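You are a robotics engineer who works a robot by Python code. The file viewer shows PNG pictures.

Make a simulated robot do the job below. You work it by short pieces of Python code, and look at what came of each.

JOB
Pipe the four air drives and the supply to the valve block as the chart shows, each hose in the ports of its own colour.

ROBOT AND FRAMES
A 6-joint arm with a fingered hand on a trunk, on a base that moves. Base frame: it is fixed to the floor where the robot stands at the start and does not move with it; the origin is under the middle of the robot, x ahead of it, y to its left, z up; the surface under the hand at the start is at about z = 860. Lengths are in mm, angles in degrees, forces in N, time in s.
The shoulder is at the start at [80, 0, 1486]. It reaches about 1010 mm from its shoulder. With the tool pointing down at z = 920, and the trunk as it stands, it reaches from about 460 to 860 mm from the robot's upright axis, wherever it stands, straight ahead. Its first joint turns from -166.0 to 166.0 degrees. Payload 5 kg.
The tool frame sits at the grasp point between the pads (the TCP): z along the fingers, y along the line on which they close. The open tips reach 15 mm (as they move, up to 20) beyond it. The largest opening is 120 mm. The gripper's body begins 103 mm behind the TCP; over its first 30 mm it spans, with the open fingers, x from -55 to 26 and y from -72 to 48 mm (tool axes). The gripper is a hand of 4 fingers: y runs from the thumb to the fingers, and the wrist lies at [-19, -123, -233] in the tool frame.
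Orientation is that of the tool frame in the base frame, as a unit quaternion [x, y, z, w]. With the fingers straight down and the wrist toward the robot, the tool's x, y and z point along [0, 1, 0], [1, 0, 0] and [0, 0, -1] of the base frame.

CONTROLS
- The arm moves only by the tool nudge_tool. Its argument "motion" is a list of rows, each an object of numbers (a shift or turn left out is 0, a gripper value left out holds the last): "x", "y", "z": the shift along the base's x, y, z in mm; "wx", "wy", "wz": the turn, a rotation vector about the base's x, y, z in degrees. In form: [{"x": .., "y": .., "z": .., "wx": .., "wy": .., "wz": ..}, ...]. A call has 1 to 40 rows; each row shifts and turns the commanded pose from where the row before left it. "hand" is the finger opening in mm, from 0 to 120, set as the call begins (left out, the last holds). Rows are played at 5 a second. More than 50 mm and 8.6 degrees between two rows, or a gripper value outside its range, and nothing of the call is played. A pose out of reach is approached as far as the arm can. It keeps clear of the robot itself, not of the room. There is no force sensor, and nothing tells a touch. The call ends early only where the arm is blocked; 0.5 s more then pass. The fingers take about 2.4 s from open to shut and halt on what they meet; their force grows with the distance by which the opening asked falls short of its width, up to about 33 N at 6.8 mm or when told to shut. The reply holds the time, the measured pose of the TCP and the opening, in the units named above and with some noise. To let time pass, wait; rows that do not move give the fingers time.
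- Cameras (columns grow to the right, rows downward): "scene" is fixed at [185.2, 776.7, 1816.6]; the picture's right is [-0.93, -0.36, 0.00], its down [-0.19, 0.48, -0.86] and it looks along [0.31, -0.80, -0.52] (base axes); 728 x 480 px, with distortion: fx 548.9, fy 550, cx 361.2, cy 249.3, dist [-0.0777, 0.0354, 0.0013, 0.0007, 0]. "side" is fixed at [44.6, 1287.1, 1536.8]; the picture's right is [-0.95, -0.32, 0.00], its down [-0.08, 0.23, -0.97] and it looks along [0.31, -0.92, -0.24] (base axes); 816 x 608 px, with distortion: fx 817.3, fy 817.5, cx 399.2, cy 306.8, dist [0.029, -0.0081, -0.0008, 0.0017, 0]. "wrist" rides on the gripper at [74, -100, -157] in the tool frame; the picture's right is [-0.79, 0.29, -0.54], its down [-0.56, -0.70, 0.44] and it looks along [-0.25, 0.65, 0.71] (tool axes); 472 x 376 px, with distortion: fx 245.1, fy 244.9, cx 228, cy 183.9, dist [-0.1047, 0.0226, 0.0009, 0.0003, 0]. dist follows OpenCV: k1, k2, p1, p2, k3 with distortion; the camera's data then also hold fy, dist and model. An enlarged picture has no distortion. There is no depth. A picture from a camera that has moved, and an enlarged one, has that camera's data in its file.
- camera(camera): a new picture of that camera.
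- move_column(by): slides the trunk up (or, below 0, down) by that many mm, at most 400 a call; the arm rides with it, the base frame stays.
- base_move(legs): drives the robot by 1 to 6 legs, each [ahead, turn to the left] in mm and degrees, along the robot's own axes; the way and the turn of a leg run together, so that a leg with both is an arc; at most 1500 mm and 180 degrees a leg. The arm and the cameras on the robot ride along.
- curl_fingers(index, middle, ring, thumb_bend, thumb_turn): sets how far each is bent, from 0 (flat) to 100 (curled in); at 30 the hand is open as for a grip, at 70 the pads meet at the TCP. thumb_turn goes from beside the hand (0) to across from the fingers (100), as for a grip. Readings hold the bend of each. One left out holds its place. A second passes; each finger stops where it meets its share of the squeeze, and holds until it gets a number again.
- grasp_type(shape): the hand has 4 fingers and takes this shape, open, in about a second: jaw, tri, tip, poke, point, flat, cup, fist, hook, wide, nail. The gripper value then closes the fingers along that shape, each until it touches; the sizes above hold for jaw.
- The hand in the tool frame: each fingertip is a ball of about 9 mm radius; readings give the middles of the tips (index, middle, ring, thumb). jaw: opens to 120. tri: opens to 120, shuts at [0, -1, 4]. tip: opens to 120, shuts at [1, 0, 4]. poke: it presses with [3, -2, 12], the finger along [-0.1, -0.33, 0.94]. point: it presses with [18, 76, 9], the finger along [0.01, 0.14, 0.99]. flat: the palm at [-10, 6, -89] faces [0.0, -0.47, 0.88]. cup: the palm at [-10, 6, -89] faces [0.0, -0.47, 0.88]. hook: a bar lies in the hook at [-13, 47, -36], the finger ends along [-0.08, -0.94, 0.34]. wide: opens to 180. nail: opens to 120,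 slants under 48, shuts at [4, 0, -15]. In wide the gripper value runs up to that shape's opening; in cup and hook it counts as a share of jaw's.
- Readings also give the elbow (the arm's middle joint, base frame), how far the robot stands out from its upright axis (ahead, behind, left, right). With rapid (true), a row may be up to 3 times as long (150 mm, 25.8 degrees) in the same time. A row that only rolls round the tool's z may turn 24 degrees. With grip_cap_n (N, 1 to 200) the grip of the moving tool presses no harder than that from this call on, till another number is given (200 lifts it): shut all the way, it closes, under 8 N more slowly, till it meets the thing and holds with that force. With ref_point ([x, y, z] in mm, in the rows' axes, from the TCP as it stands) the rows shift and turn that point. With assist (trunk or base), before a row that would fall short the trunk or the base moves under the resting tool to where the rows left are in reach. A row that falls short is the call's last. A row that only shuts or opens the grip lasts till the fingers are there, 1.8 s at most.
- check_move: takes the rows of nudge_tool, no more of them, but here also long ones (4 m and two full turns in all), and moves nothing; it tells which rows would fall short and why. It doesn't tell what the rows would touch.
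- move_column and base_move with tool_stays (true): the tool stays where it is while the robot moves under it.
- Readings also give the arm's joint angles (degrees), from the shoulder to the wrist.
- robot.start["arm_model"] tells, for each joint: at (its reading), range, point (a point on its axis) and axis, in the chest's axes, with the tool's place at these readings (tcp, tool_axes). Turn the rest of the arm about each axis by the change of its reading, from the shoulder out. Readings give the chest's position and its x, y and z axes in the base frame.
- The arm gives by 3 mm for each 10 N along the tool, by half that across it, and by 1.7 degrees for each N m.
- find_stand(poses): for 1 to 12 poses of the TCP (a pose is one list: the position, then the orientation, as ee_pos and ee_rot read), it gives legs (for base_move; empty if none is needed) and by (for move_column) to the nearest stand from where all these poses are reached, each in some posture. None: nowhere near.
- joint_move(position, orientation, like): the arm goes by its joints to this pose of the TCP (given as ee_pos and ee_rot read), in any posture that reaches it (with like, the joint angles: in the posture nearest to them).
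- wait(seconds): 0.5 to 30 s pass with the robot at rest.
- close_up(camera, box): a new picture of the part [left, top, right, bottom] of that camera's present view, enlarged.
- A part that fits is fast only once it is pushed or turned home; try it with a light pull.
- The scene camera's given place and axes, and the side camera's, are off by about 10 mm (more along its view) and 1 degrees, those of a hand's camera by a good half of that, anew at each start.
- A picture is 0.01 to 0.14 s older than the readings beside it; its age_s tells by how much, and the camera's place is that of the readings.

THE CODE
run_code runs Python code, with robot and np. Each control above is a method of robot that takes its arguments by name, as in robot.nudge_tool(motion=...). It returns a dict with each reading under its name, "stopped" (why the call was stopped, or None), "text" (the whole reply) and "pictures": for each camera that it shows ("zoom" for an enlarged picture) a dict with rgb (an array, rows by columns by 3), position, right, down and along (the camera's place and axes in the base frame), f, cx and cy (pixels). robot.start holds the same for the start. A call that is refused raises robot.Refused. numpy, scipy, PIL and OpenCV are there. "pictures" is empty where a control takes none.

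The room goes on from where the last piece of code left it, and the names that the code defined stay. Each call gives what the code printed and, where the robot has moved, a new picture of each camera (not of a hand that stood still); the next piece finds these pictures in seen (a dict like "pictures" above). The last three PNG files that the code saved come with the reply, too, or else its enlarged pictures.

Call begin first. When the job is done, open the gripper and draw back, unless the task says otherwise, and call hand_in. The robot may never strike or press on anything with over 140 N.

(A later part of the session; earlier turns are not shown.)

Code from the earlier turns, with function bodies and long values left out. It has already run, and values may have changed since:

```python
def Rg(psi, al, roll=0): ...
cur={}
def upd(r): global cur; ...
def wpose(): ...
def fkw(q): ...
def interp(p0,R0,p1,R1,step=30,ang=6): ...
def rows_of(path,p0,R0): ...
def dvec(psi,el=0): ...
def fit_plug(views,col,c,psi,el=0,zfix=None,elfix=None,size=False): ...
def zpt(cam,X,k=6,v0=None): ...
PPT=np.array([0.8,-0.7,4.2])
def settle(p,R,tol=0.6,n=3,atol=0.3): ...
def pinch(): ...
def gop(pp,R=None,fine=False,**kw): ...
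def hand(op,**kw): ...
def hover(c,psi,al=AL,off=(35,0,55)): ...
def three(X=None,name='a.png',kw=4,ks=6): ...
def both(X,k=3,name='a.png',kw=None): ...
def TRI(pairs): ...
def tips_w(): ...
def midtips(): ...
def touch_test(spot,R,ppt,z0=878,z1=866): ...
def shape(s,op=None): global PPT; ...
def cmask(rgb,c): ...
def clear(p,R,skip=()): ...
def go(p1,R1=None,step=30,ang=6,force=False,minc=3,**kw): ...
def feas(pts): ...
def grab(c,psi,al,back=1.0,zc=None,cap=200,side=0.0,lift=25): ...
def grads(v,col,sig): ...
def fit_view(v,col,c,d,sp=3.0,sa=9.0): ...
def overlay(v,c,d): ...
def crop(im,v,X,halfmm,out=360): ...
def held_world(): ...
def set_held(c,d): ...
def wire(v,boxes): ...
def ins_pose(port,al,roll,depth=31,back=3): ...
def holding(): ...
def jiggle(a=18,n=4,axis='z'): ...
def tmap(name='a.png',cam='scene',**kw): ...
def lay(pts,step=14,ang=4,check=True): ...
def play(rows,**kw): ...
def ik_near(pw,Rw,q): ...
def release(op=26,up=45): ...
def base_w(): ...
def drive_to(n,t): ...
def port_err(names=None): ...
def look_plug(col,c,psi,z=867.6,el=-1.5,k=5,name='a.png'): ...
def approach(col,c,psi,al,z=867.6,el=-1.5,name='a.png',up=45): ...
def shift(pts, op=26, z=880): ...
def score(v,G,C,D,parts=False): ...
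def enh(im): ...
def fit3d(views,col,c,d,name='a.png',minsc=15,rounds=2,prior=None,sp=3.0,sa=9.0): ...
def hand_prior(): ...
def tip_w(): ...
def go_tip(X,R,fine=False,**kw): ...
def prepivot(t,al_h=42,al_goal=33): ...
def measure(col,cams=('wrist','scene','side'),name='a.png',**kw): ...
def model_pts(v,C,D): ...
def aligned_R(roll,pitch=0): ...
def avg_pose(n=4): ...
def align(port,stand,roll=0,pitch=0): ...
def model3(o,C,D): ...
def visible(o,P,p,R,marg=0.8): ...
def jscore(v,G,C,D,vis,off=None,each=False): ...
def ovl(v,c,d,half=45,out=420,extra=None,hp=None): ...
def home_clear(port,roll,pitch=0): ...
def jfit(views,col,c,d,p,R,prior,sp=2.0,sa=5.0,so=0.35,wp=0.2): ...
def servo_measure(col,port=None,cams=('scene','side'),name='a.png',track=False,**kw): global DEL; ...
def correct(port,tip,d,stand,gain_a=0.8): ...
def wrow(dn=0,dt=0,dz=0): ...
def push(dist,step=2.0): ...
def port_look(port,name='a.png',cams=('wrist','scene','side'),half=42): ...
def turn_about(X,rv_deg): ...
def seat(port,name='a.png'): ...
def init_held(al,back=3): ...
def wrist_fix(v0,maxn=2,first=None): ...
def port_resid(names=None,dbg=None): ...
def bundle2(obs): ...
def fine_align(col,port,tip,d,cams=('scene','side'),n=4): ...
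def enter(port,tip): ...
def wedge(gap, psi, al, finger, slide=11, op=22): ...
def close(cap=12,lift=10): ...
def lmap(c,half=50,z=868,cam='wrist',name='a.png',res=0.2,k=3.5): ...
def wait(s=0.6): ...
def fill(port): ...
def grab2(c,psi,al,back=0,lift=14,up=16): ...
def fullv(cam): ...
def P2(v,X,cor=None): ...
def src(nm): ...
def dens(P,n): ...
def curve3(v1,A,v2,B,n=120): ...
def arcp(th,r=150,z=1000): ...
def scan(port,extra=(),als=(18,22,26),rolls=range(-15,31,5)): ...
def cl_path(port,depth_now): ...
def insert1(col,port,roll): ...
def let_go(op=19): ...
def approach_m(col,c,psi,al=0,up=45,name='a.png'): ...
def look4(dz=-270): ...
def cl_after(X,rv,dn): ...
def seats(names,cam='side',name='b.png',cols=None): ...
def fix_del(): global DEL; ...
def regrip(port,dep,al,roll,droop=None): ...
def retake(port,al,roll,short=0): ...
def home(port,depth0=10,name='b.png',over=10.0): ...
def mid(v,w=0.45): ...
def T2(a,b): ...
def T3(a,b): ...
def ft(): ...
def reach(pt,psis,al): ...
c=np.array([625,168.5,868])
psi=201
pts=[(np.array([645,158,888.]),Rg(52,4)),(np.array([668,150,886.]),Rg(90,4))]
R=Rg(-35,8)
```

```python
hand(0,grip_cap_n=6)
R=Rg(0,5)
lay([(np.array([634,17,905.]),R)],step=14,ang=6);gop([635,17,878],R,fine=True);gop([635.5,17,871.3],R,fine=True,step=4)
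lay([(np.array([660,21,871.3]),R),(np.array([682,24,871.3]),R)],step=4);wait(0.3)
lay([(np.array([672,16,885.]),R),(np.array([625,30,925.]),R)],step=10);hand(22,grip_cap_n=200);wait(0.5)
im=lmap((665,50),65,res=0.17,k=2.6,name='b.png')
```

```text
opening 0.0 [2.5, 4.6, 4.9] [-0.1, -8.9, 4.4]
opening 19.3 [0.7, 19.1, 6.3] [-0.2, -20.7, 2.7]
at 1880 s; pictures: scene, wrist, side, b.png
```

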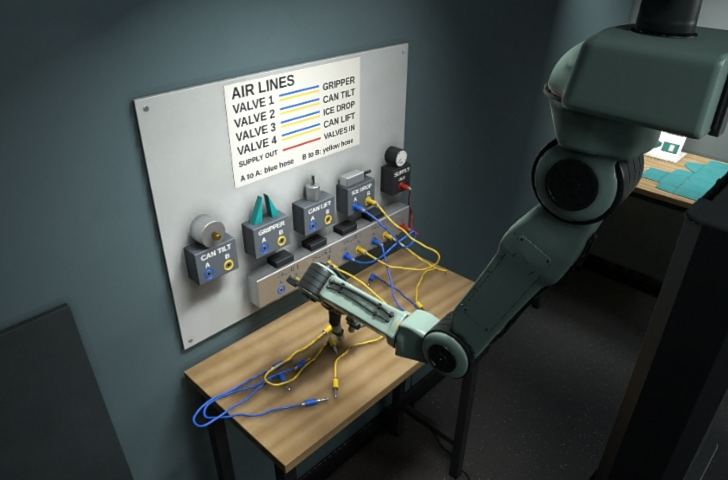

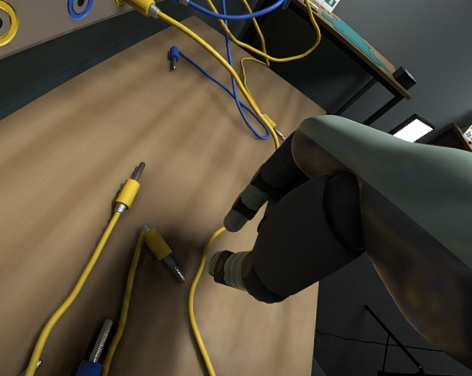

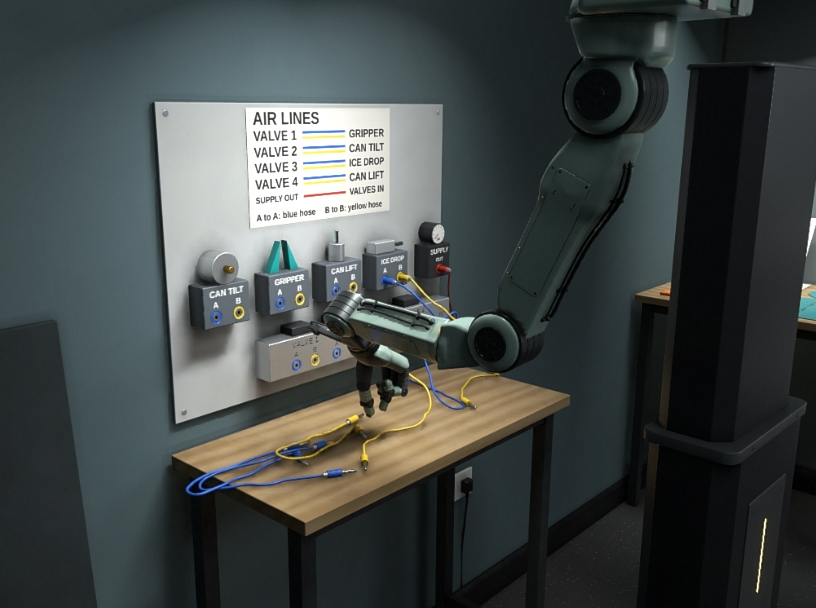

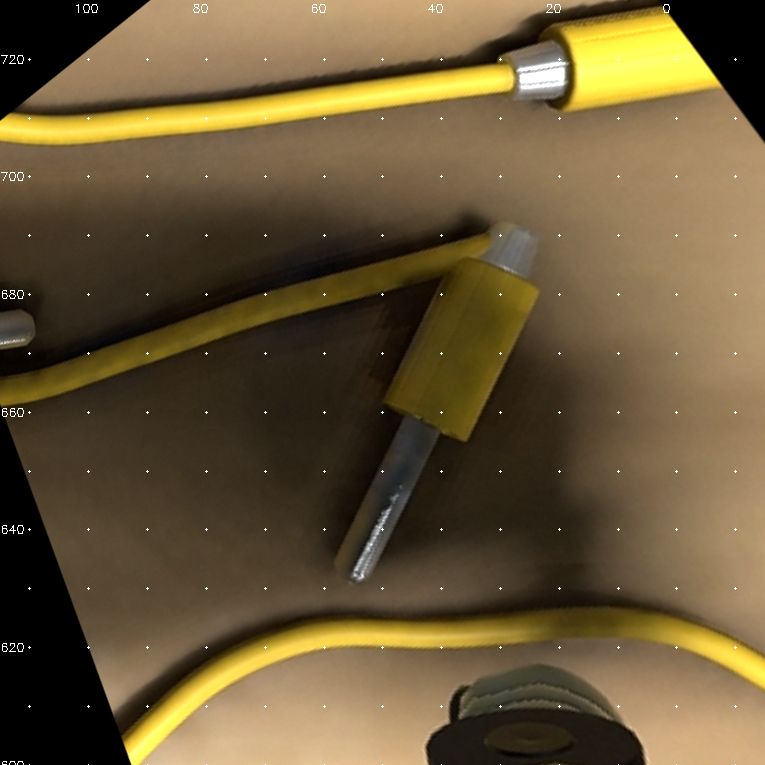

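```python
hand(21,grip_cap_n=200)
c=np.array([671,37,871.0]);ps=-26;R=Rg(ps,5);dv=dvec(ps)
gop(c-16*dv+[0,0,22],R,fine=True);gop(c-16*dv+[0,0,5],R,fine=True,step=6);gop(c-16*dv,R,fine=True,step=3);gop(c-3*dv+[0,0,-0.5],R,fine=True,step=3)
print(pinch());close(10,12);print(ft())
pts=[(np.array([640,22,888.]),Rg(-5,5)),(np.array([590,12,888.]),Rg(15,5)),(np.array([548,8,882.]),Rg(20,5))]
feas(pts)
if ft()>24:
    lay(pts,step=7,ang=4);print(ft());gop([548,8,872.5],step=4);hand(24,grip_cap_n=200);wait(0.3);play([dict(z=10)]*4+[{}])
    lay([(np.array([560,-60,950.]),Rg(60,5))],step=14,ang=6)
tmap(c=(640,170),half=(290,190),res=0.55)
```

```text
opening 19.3 [0.7, 19.1, 6.3] [-0.2, -20.7, 2.7]
[669.924  37.334 870.187]
closed 8.2 [3.2, 13.0, 5.1] [0.2, -14.1, 3.9]
lifted 8.4
28.0
[640.  22. 888.] margin 25 jump 12 [ -5.  22.   0.  63. -37. -87. 102.] (39.1, 'cam-1-1-1', 'valve')
[590.  12. 888.] margin 26 jump 6 [ -2.   8.   0.  84. -35. -79.  80.] (62.8, 'rPIP', 'table')
[548.   8. 882.] margin 18 jump 4 [ -0.   0.   0.  92. -34. -75.  74.] (56.8, 'rPIP', 'table')
28.0
opening 21.3 [0.7, 20.5, 4.6] [-0.1, -21.4, 3.6]
at 1910 s; pictures: scene, wrist, side, a.png
```

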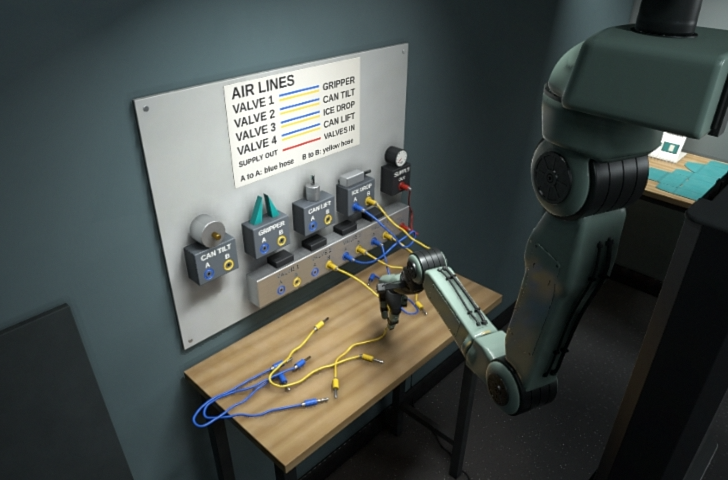

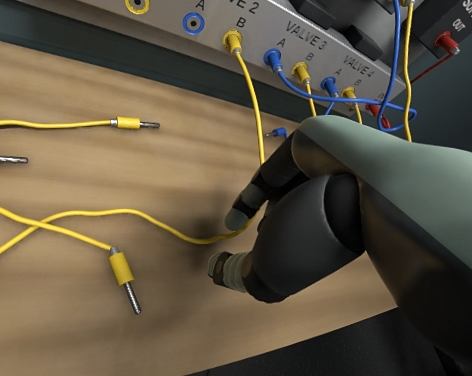

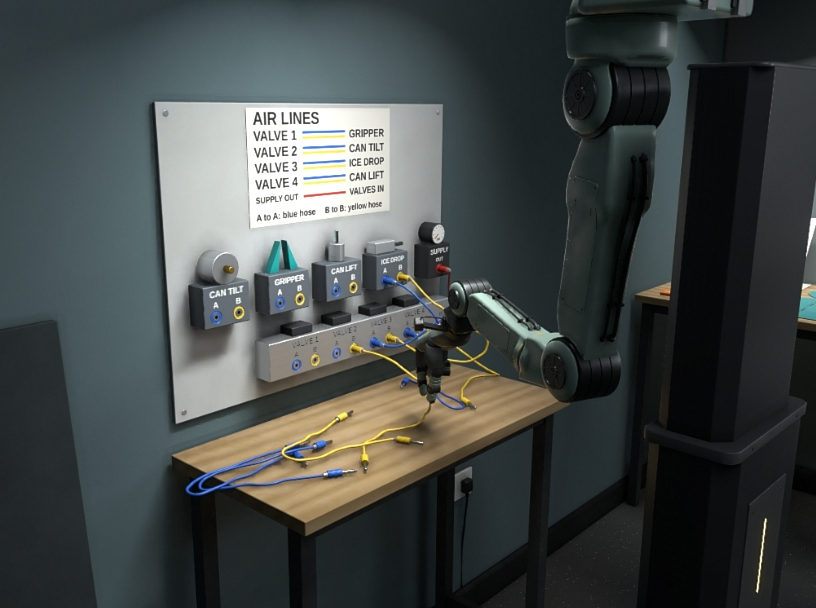

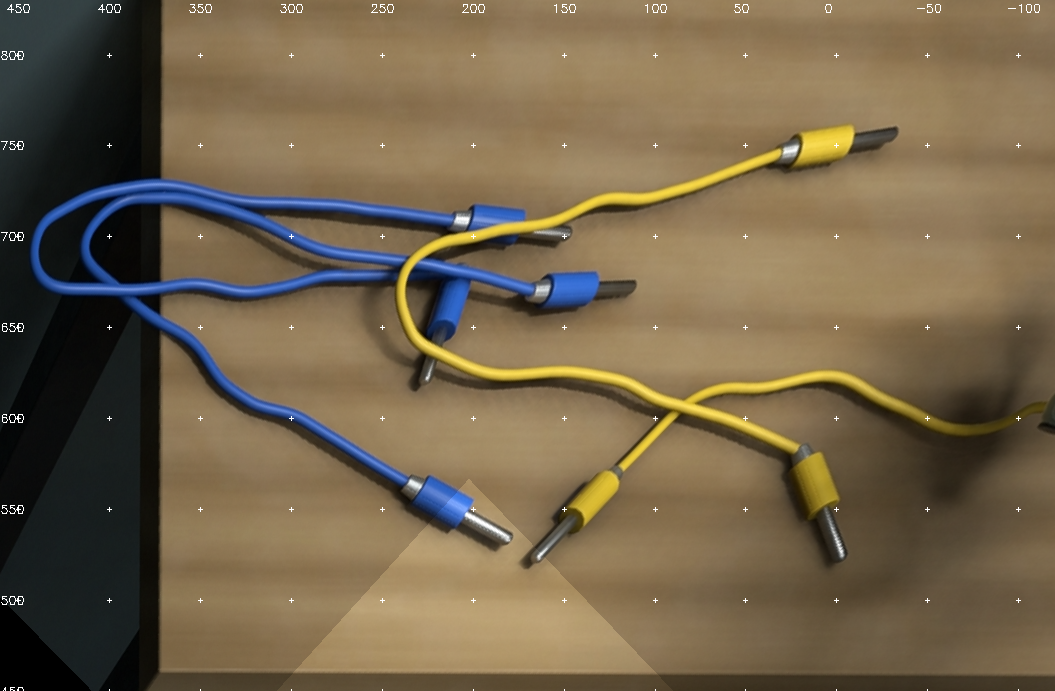

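```python
shape('nail',26)
upd(robot.move_column(by=-90,tool_stays=True))
pts=[(np.array([580,20,960.]),Rg(130,8)),(np.array([594,22,915.]),Rg(200,19))]
feas(pts+[(np.array([564,11,870.]),Rg(200,19))])
print(robot.check_move(motion=rows_of(interp(*wpose(),pts[0][0]-pts[0][1]@PPT,pts[0][1],20,8),*wpose()))['text'][:200])
```

```text
opening 25.6 [3.9, 21.7, -13.6] [2.9, -22.2, -16.9]
[580.  20. 960.] margin 16 jump 6 [ 25.  17.   0.  95.  37. -99. -53.] (112.4, 'rPIP', 'table')
[594.  22. 915.] margin 0 jump 12 [  14.   52.    0.   22.   21. -110. -118.] (36.7, 'wrist', 'lift')
[564.  11. 870.] margin 7 jump 2 [  16.   48.    0.   22.   20. -106. -121.] (13.7, 'rPIP', 'table')
every row is in reach
fingertips at the last pose, as now bent (base frame): [[560.0, -209.0, 957.0], [541.0, -237.0, 996.0], [543.0, -259.0, 1003.0], [517.0, -224.0, 960.0]]
at 1916 s; pictures: scene, wrist, side
```

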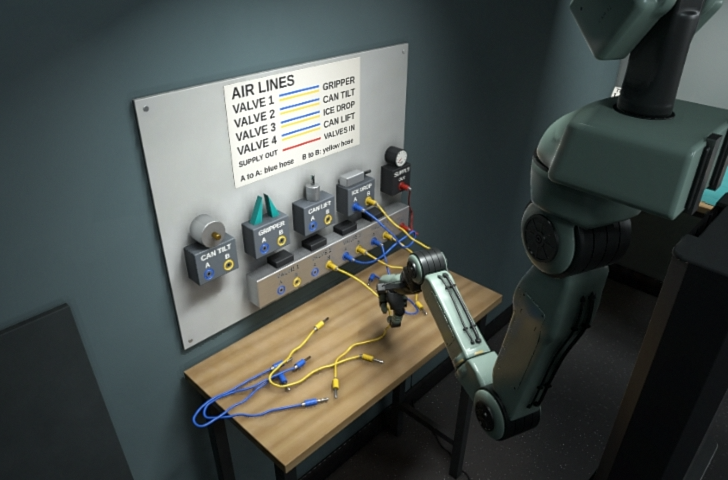

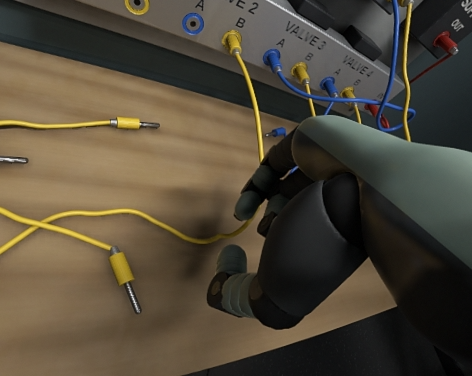

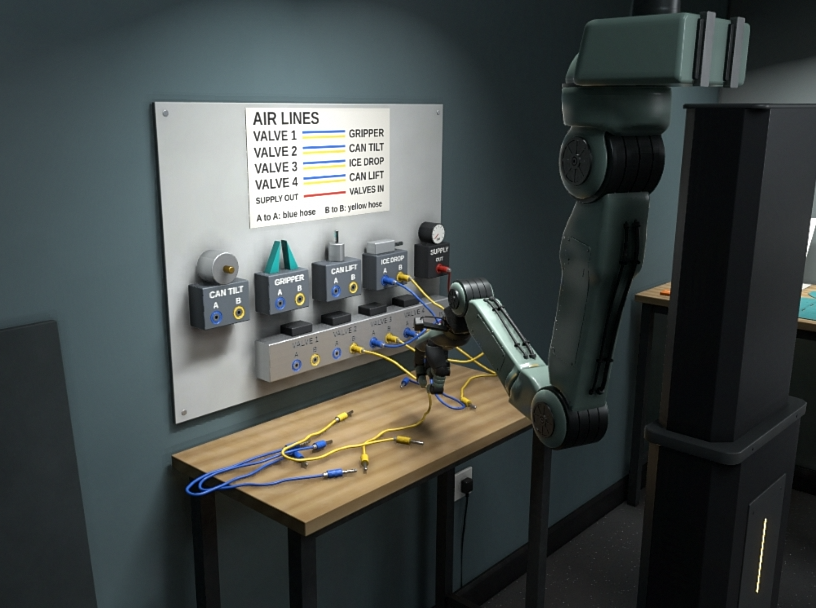

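```python
c,psi=look_plug('y',[564,11],200,k=4)
R=Rg(194,17)
pts=[(np.array([570,20,935.]),Rg(130,8)),(c-20*dvec(194)+[0,0,34],R)]
feas(pts+[(c+[0,0,2],R)])
lay(pts,step=14,ang=6)
c,psi=look_plug('y',c,psi)
```

```text
plug [562.7  13.8 867.6 201.1  -1.5] err 0.29
[570.  20. 935.] margin 18 jump 6 [ 25.  15.   0.  93.  37. -97. -56.] (87.4, 'rPIP', 'table')
[582.  19. 902.] margin 2 jump 7 [  16.   44.    0.   37.   25. -112. -113.] (46.9, 'rPIP', 'table')
[563.  14. 870.] margin 4 jump 2 [  17.   42.    0.   35.   24. -110. -116.] (14.9, 'rPIP', 'table')
plug [561.6  13.9 867.6 200.1  -1.5] err 0.12
at 1923 s; pictures: scene, wrist, side, a.png
```

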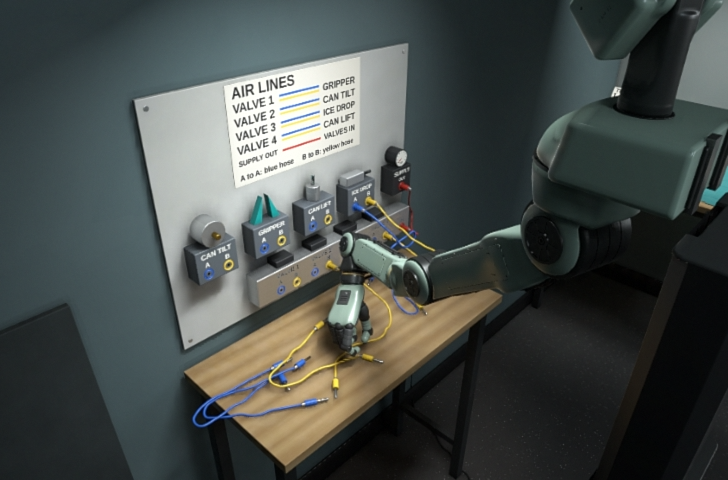

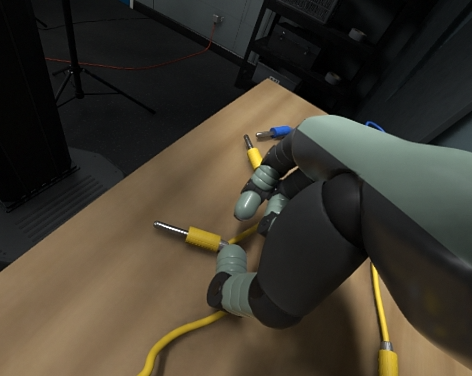

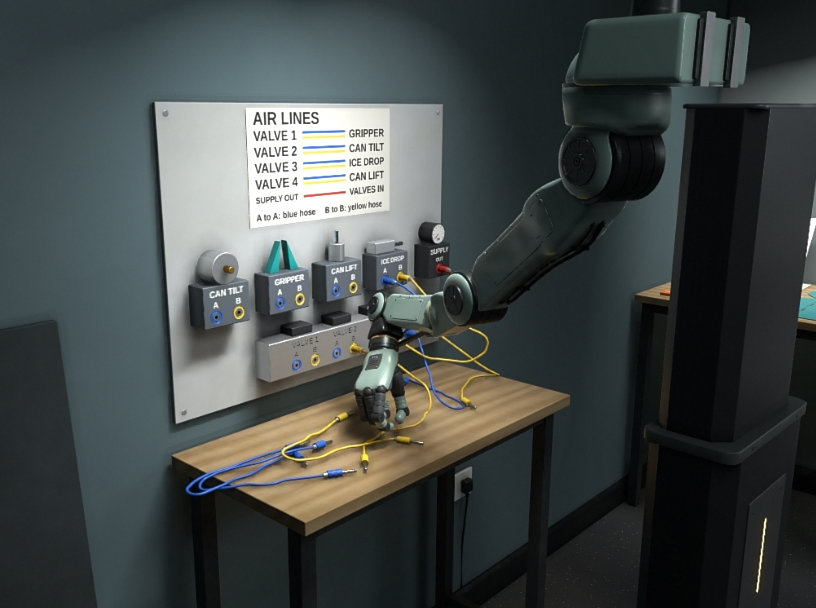

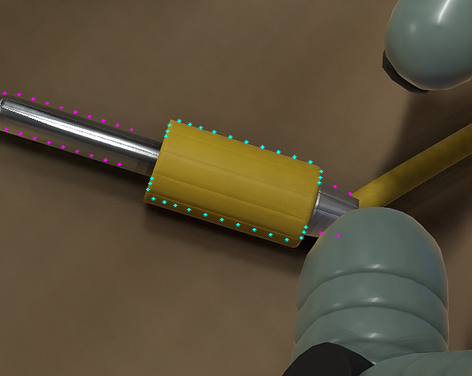

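```python
col='y';p_='V1B'
feas([(c+[0,0,26],Rg(199,19)),(c+[0,0,2],Rg(199,19))])
grab(c,199,19,back=2.5,lift=22);init_held(19)
pts=[(np.array([570,40,930.]),Rg(150,19)),(np.array([600,70,990.]),Rg(90,22))]
feas(pts)
if cur['opening']>3:
    lay(pts,step=10,ang=5);print(cur['opening'])
```

```text
[562.  14. 894.] margin 0 jump 4 [  16.   43.    0.   37.   21. -115. -117.] (37.3, 'rPIP', 'table')
[562.  14. 870.] margin 7 jump 11 [  16.   46.    0.   26.   20. -108. -120.] (13.3, 'rPIP', 'table')
down [ 0.5 -2.2  0.1]
closed 7.5 [5.4, 10.0, -16.0] [2.9, -16.5, -17.7]
lifted 7.2 [5.9, 10.5, -15.3] [2.6, -17.3, -17.6]
[570.  40. 930.] margin 0 jump 6 [  23.   26.    0.   74.   41. -109.  -68.] (39.6, 'rPIP', 'table')
[600.  70. 990.] margin 8 jump 6 [ 19.   8.   0. 108.  30. -86.  -7.] (79.0, 'rPIP', 'table')
Traceback (most recent call last):
  File "code265", line 8, in <module>
    lay(pts,step=10,ang=5);print(cur['opening'])
    ~~~^^^^^^^^^^^^^^^^^^^
  File "code39", line 7, in lay
    if mm<0.2 or jm>25 or cl[0]<min(3,clear(p0,R0)[0]-1): raise Exception('lay infeasible %s %s %s'%(mm,jm,cl))
                                                          ^^^^^^^^^^^^^^^^^^^^^^^^^^^^^^^^^^^^^^^^^^^^^^^^^^^^^
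Exception: lay infeasible -0.2978308016520117 5.270907507456371 (39.2, 'rPIP', 'table')
at 1932 s; pictures: scene, wrist, side
```

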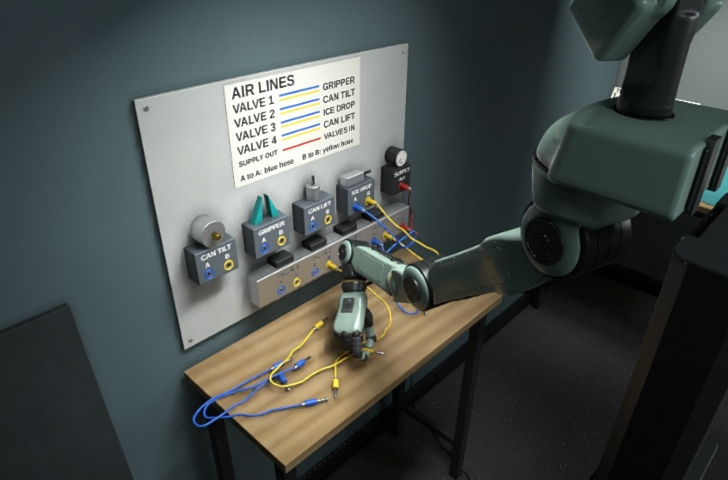

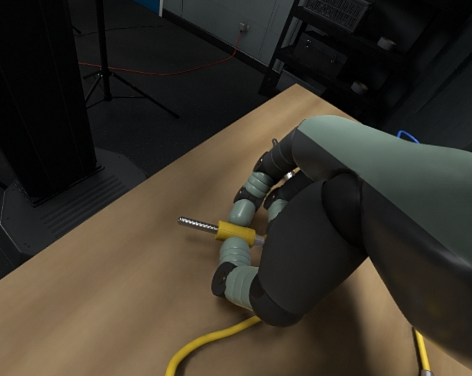

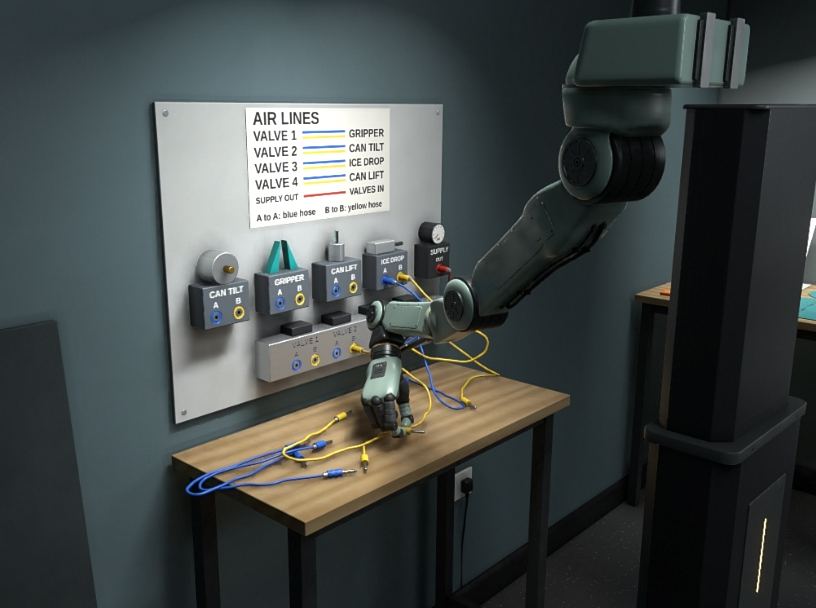

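```python
upd(robot.move_column(by=90));print(pinch(),cur['opening'])
pts=[(np.array([570,60,1010.]),Rg(175,8)),(np.array([600,130,1080.]),Rg(140,10)),(np.array([630,160,1160.]),Rg(95,30)),(np.array([650,150,1240.]),Rg(55,55)),(np.array([680,130,1330.]),Rg(50,75)),(np.array([700,110,1440.]),Rg(50,95))]
feas(pts)
```

```text
[565.217  14.593 979.387] 7.2
[ 570.   60. 1010.] margin -1 jump 10 [  18.   26.    0.   73.   37. -113.  -91.] (82.0, 'wrist', 'lift')
[ 600.  130. 1080.] margin 4 jump 7 [  12.   20.    0.   96.   38. -102.  -48.] (126.9, 'rMCP', 'grip')
[ 630.  160. 1160.] margin 14 jump 6 [ 11.  15.   0. 111.  34. -92.   5.] (115.9, 'rMCP', 'grip')
[ 650.  150. 1240.] margin 21 jump 7 [  7.   6.   0. 126.  19. -72.  51.] (115.8, 'iPIP', 'grip')
[ 680.  130. 1330.] margin 21 jump 3 [ 10.   9.   0. 126.  27. -60.  62.] (128.0, 'iPIP', 'griptop')
[ 700.  110. 1440.] margin 21 jump 3 [ 12.  15.   0. 124.  35. -50.  71.] (126.9, 'iPIP', 'panel')
at 1934 s; pictures: scene, wrist, side
```

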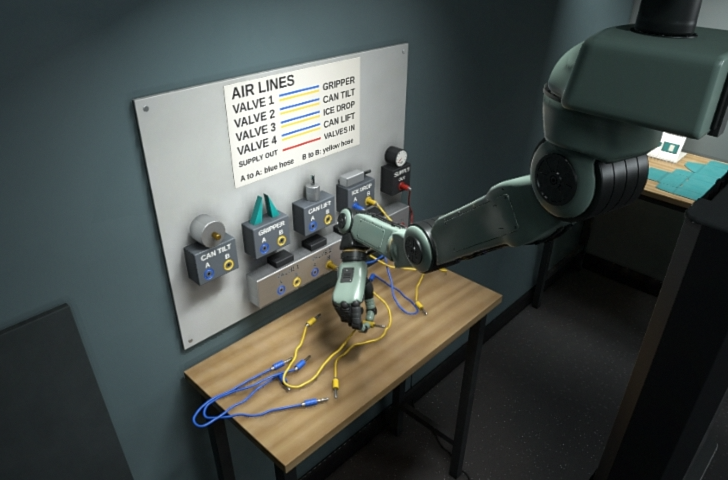

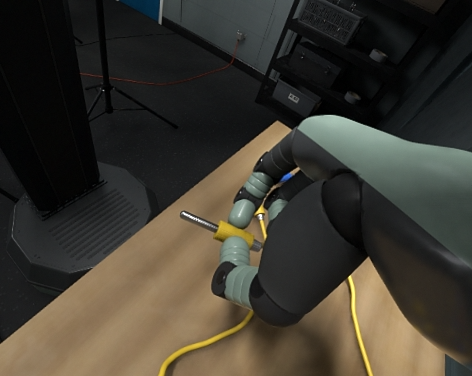

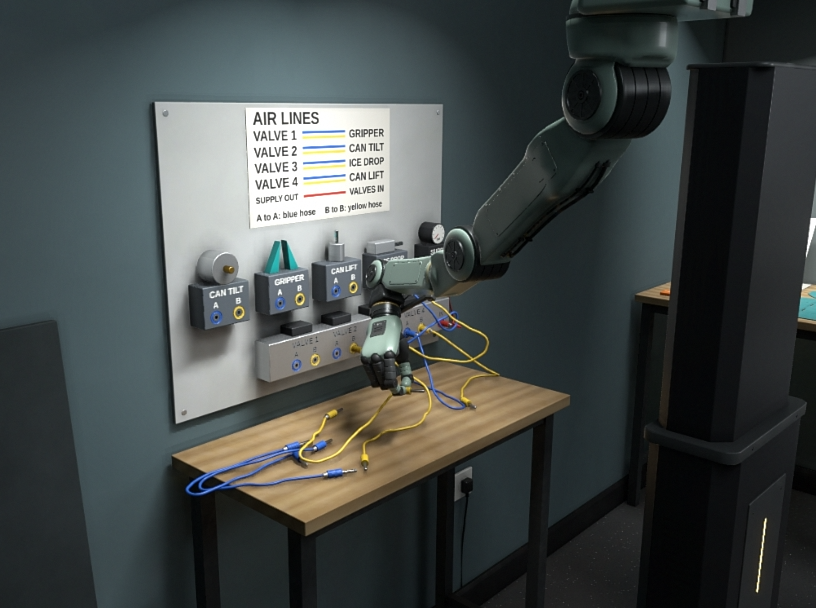

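```python
pts=[(np.array([565,20,980.]),Rg(195,5)),(np.array([575,60,1010.]),Rg(172,-2)),(np.array([600,130,1090.]),Rg(138,6)),(np.array([630,160,1170.]),Rg(95,30))]
feas(pts);lay(pts,step=10,ang=4);wait(0.7);print(cur['opening'])
vs=both(np.array([680,150,980.]),3.0,'a.png')
```

```text
[565.  20. 980.] margin -1 jump 10 [  19.   32.    0.   60.   30. -115. -116.] (85.4, 'wrist', 'lift')
[ 575.   60. 1010.] margin 1 jump 5 [  19.   21.    0.   83.   38. -107.  -92.] (134.5, 'wrist', 'lift')
[ 600.  130. 1090.] margin 9 jump 8 [  12.   18.    0.  101.   35. -101.  -47.] (131.1, 'rMCP', 'grip')
[ 630.  160. 1170.] margin 15 jump 6 [ 11.  16.   0. 111.  34. -93.   6.] (116.9, 'iPIP', 'grip')
Traceback (most recent call last):
  File "code267", line 3, in <module>
    feas(pts);lay(pts,step=10,ang=4);wait(0.7);print(cur['opening'])
              ~~~^^^^^^^^^^^^^^^^^^^
  File "code39", line 7, in lay
    if mm<0.2 or jm>25 or cl[0]<min(3,clear(p0,R0)[0]-1): raise Exception('lay infeasible %s %s %s'%(mm,jm,cl))
                                                          ^^^^^^^^^^^^^^^^^^^^^^^^^^^^^^^^^^^^^^^^^^^^^^^^^^^^^
Exception: lay infeasible -0.7585575327604062 8.127815456377576 (80.9, 'wrist', 'lift')
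at 1934 s; pictures: none, as the robot has not moved
```

```python
pts=[(np.array([570,18,955.]),Rg(197,14)),(np.array([590,40,955.]),Rg(180,0)),(np.array([600,80,1010.]),Rg(160,-2)),(np.array([610,130,1090.]),Rg(135,6)),(np.array([630,160,1170.]),Rg(95,30))]
feas(pts);lay(pts,step=10,ang=4);wait(0.7);print(cur['opening'])
vs=both(np.array([680,150,980.]),3.0,'a.png')
```

```text
[570.  18. 955.] margin 6 jump 5 [  17.   42.    0.   36.   24. -109. -119.] (82.0, 'wrist', 'lift')
[590.  40. 955.] margin 6 jump 9 [  19.   28.    0.   63.   35. -103. -106.] (97.0, 'wrist', 'lift')
[ 600.   80. 1010.] margin 13 jump 7 [ 16.  20.   0.  85.  37. -99. -81.] (127.3, 'rPIP', 'table')
[ 610.  130. 1090.] margin 16 jump 7 [ 11.  18.   0. 100.  34. -99. -44.] (121.5, 'rMCP', 'grip')
[ 630.  160. 1170.] margin 17 jump 6 [ 11.  16.   0. 111.  34. -93.   6.] (114.3, 'rMCP', 'grip')
6.2
at 1944 s; pictures: scene, wrist, side, a.png
```

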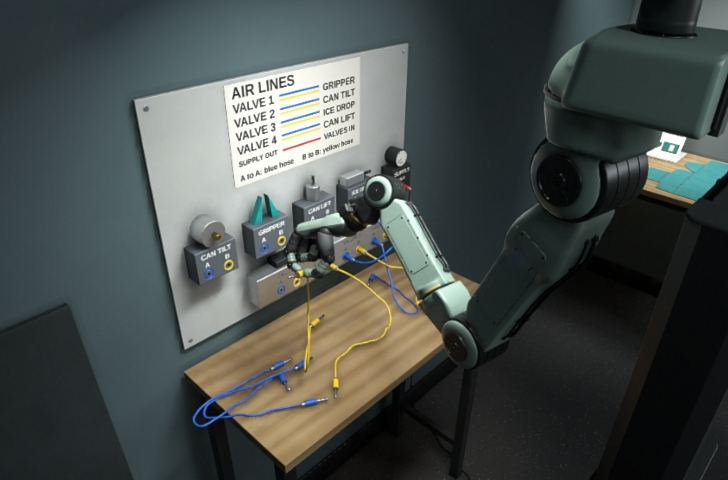

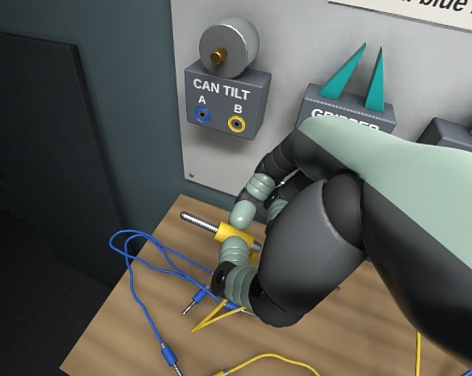

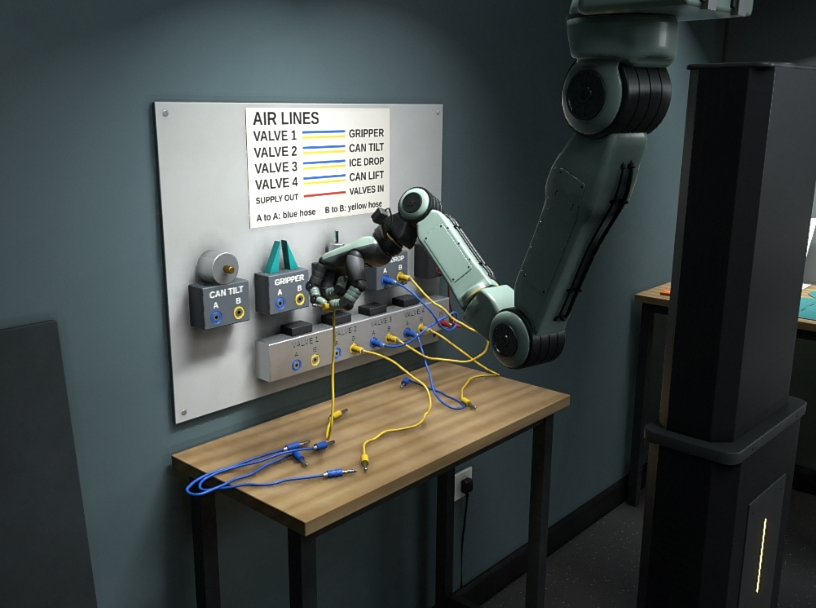

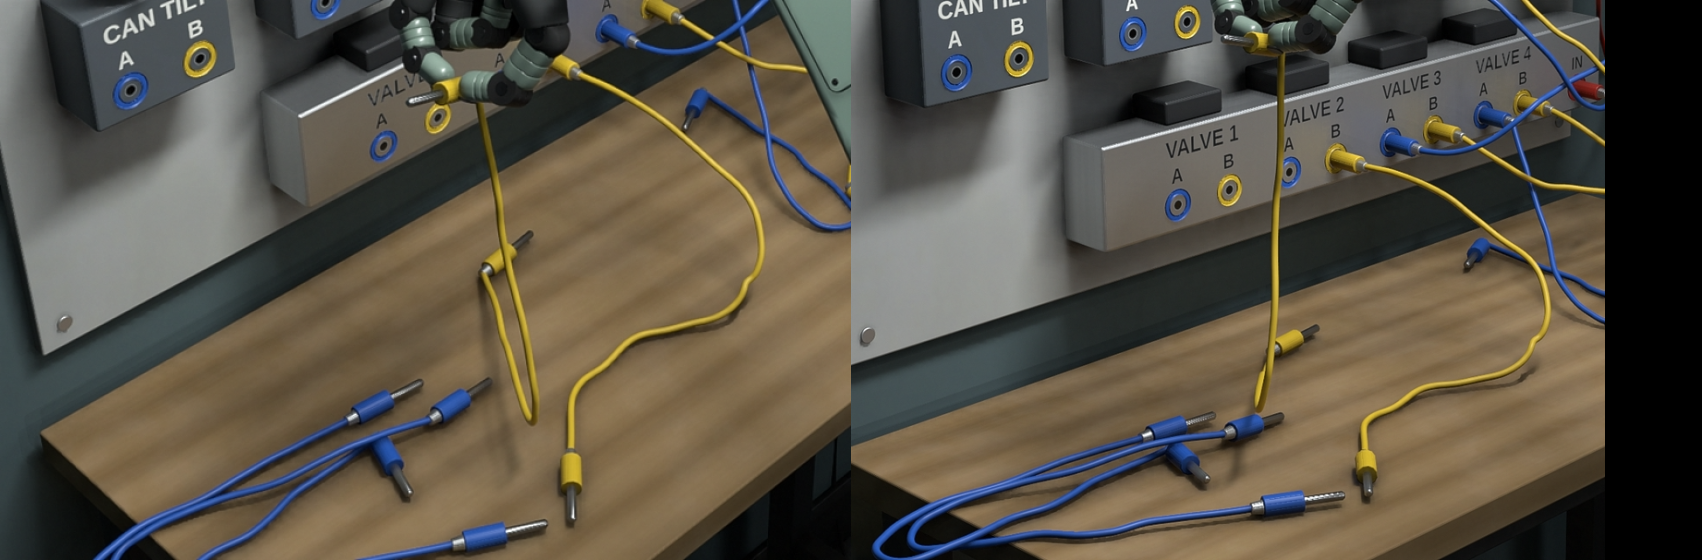

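```python
pts=[(np.array([660,130,1250.]),Rg(60,52)),(np.array([700,90,1340.]),Rg(50,72)),(np.array([715,70,1450.]),Rg(50,90))]
feas(pts);lay(pts,step=9,ang=3);wait(2.5);print(cur['opening'])
vs=both(np.array([730,60,1000.]),2.6,'a.png')
```

```text
[ 660.  130. 1250.] margin 24 jump 6 [ 11.  11.   0. 123.  26. -78.  44.] (114.8, 'iPIP', 'grip')
[ 700.   90. 1340.] margin 24 jump 4 [ 15.  14.   0. 122.  30. -66.  58.] (114.4, 'iPIP', 'griptop')
[ 715.   70. 1450.] margin 25 jump 3 [ 17.  20.   0. 122.  38. -58.  68.] (111.9, 'iPIP', 'panel')
6.3
at 1957 s; pictures: scene, wrist, side, a.png
```

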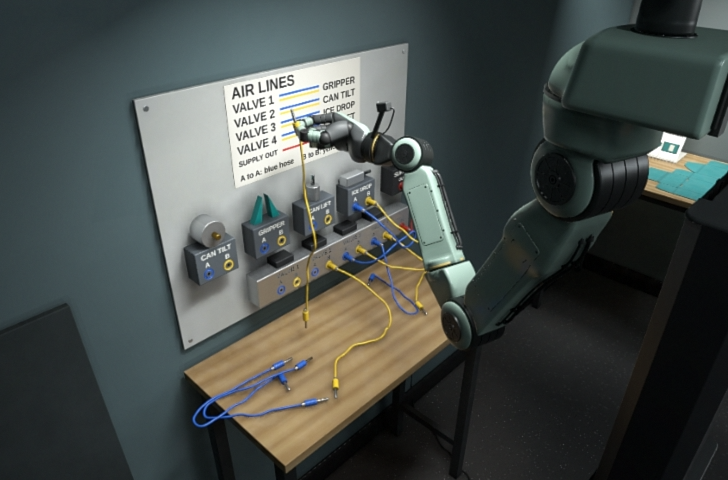

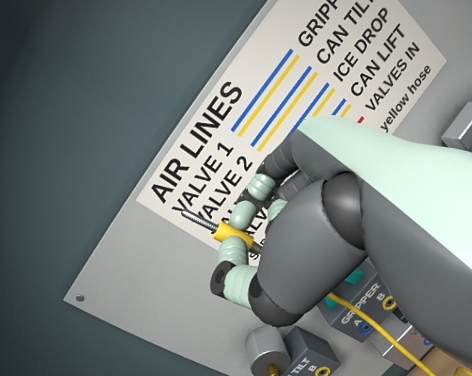

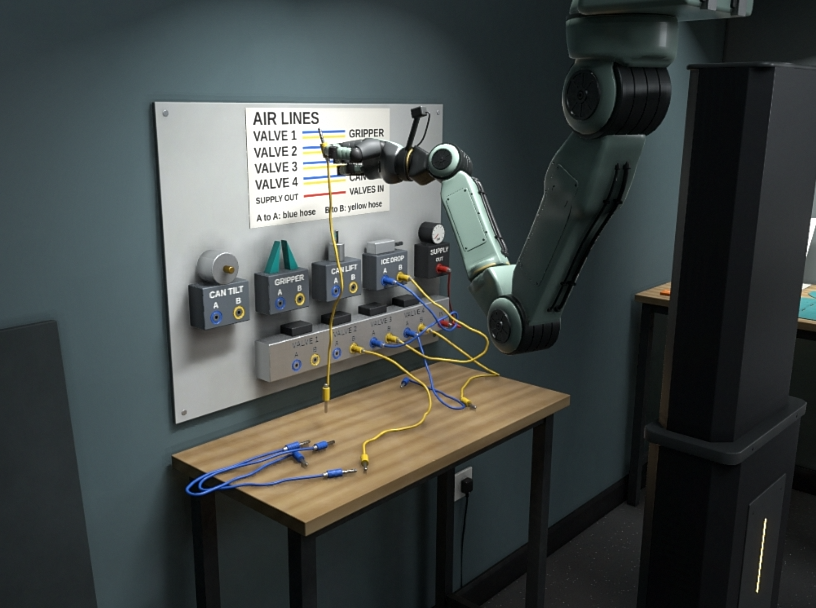

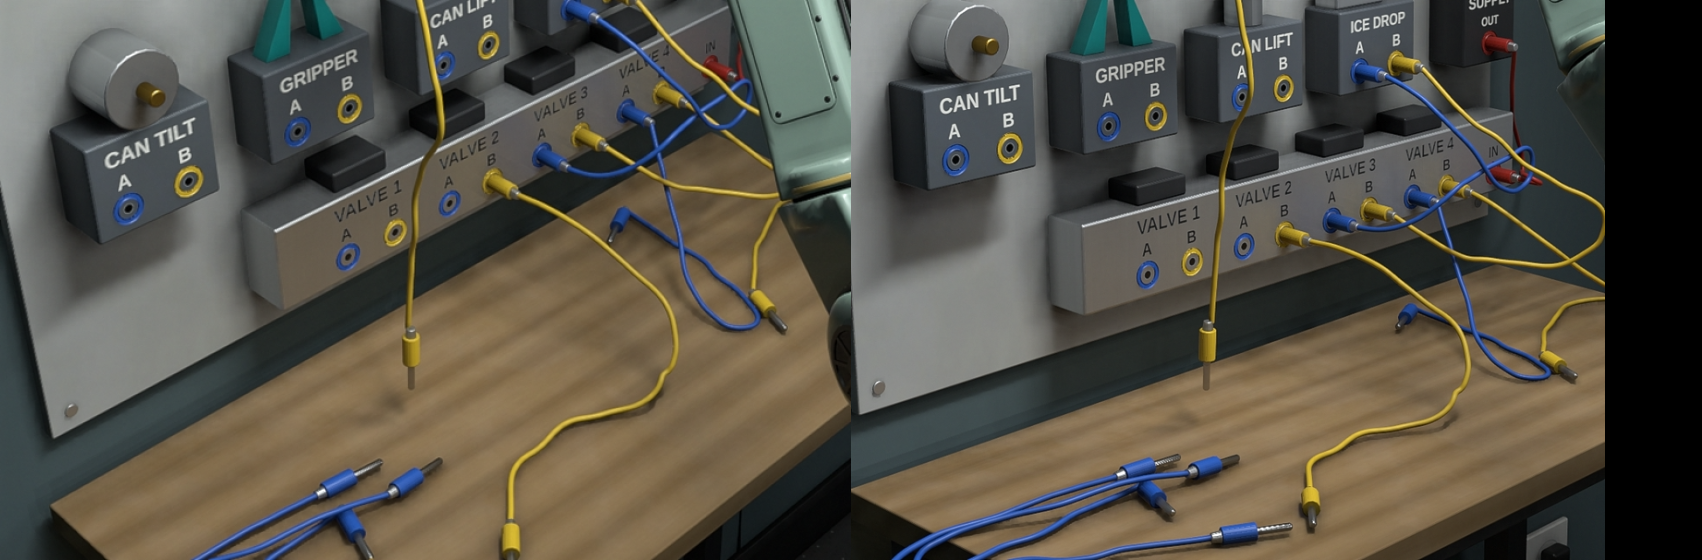

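```python
pts=[(np.array([745,150,1455.]),Rg(50,90)),(np.array([760,325,1450.]),Rg(55,90))]
feas(pts);lay(pts,step=6,ang=3);wait(3)
vs=both(np.array([760,300,930.]),4,'a.png')
for v in vs: print(P2(v,np.array([760,325,890.])).round()*560/v['rgb'].shape[0],P2(v,np.array([760,325,860.])).round()*560/v['rgb'].shape[0])
```

```text
[ 745.  150. 1455.] margin 26 jump 4 [  6.  22.   0. 120.  25. -55.  75.] (81.9, 'iPIP', 'panel')
[ 760.  325. 1450.] margin 27 jump 3 [-14.  25.   0. 114.   7. -49.  85.] (61.5, 'iPIP', 'panel')
[[399.833 357.745]] [[406.848 399.833]]
[[340.99  364.092]] [[343.762 416.766]]
at 1972 s; pictures: scene, wrist, side, a.png
```

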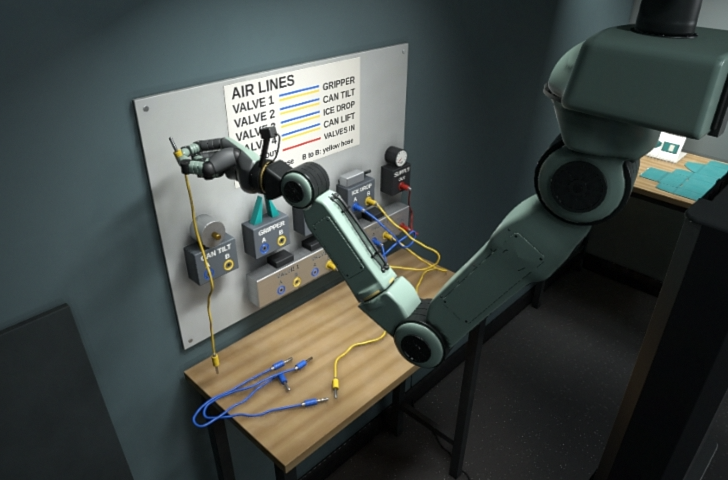

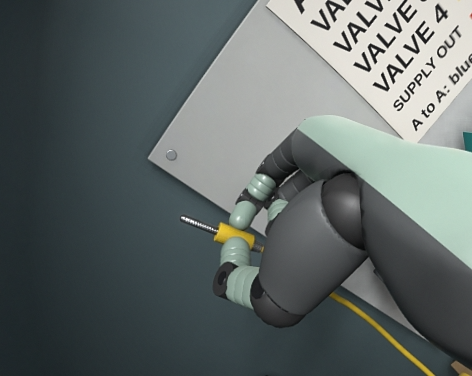

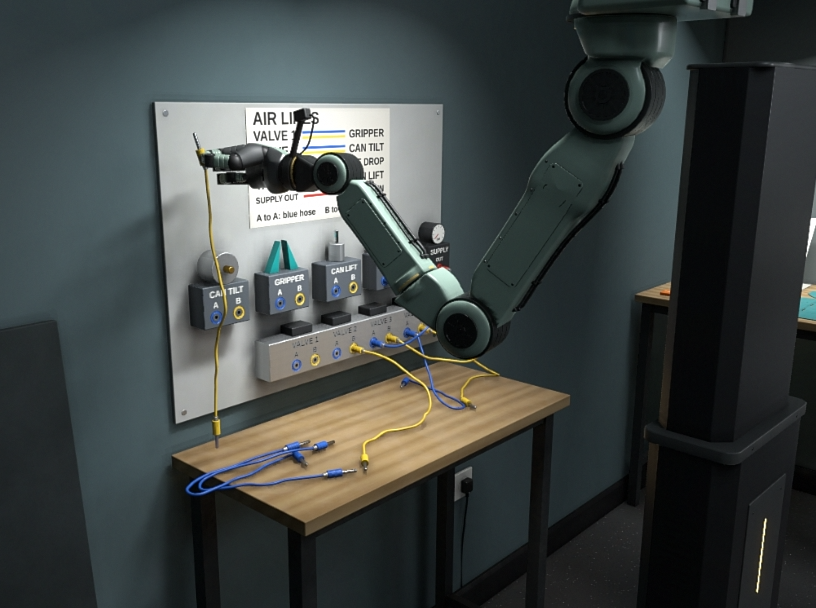

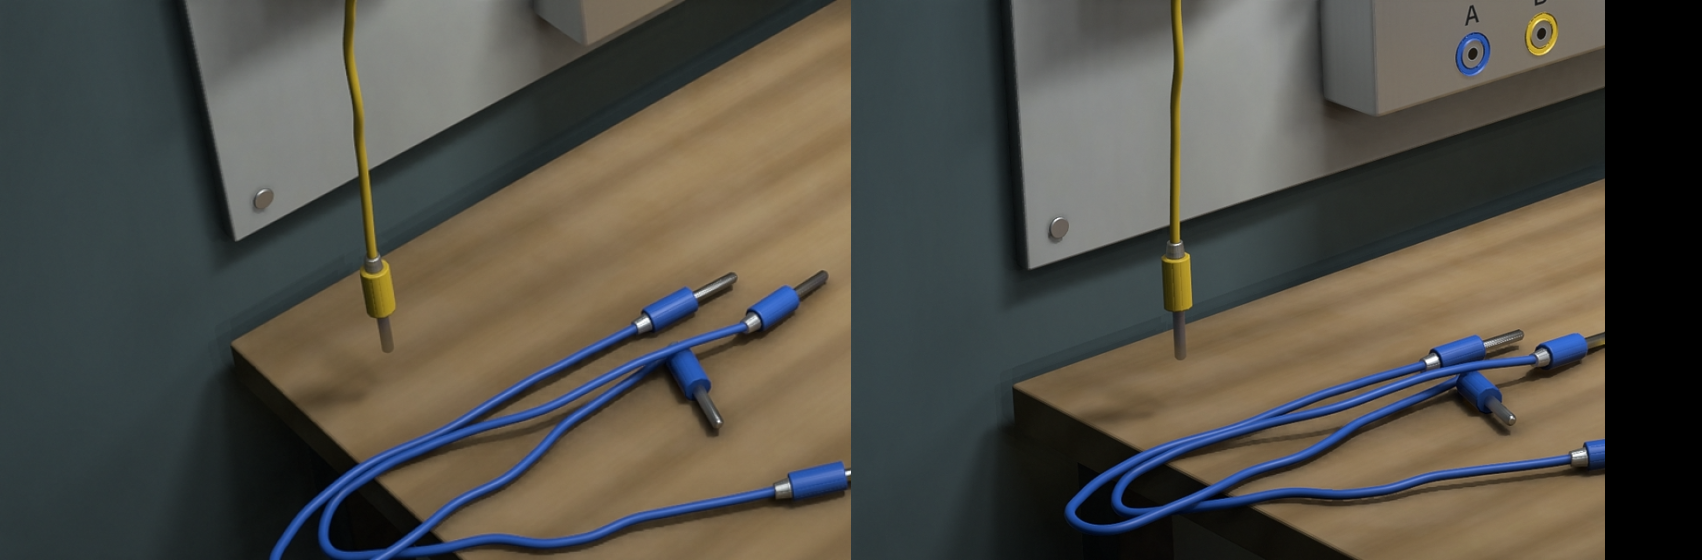

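```python
pts=[(np.array([762,318,1419.]),Rg(55,88)),(np.array([765,265,1403.]),Rg(55,86)),(np.array([762,195,1352.]),Rg(50,78)),(np.array([745,90,1290.]),Rg(40,62)),(np.array([715,10,1200.]),Rg(25,45))]
feas(pts);lay(pts,step=8,ang=3);wait(1)
vs=both(np.array([750,170,980.]),3,'a.png')
```

```text
[ 762.  318. 1419.] margin 34 jump 2 [-13.  23.   0. 112.   9. -47.  83.] (59.4, 'iPIP', 'panel')
[ 765.  265. 1403.] margin 34 jump 4 [ -7.  22.   0. 113.  17. -49.  75.] (56.4, 'iPIP', 'panel')
[ 762.  195. 1352.] margin 33 jump 2 [ -0.  18.   0. 114.  17. -53.  70.] (59.0, 'iPIP', 'panel')
[ 745.   90. 1290.] margin 31 jump 3 [  7.  17.   0. 116.   8. -65.  66.] (64.8, 'rPIP', 'griptop')
[ 715.   10. 1200.] margin 31 jump 4 [  7.  14.   0. 113. -11. -72.  70.] (79.2, 'iPIP', 'griptop')
at 1986 s; pictures: scene, wrist, side, a.png
```

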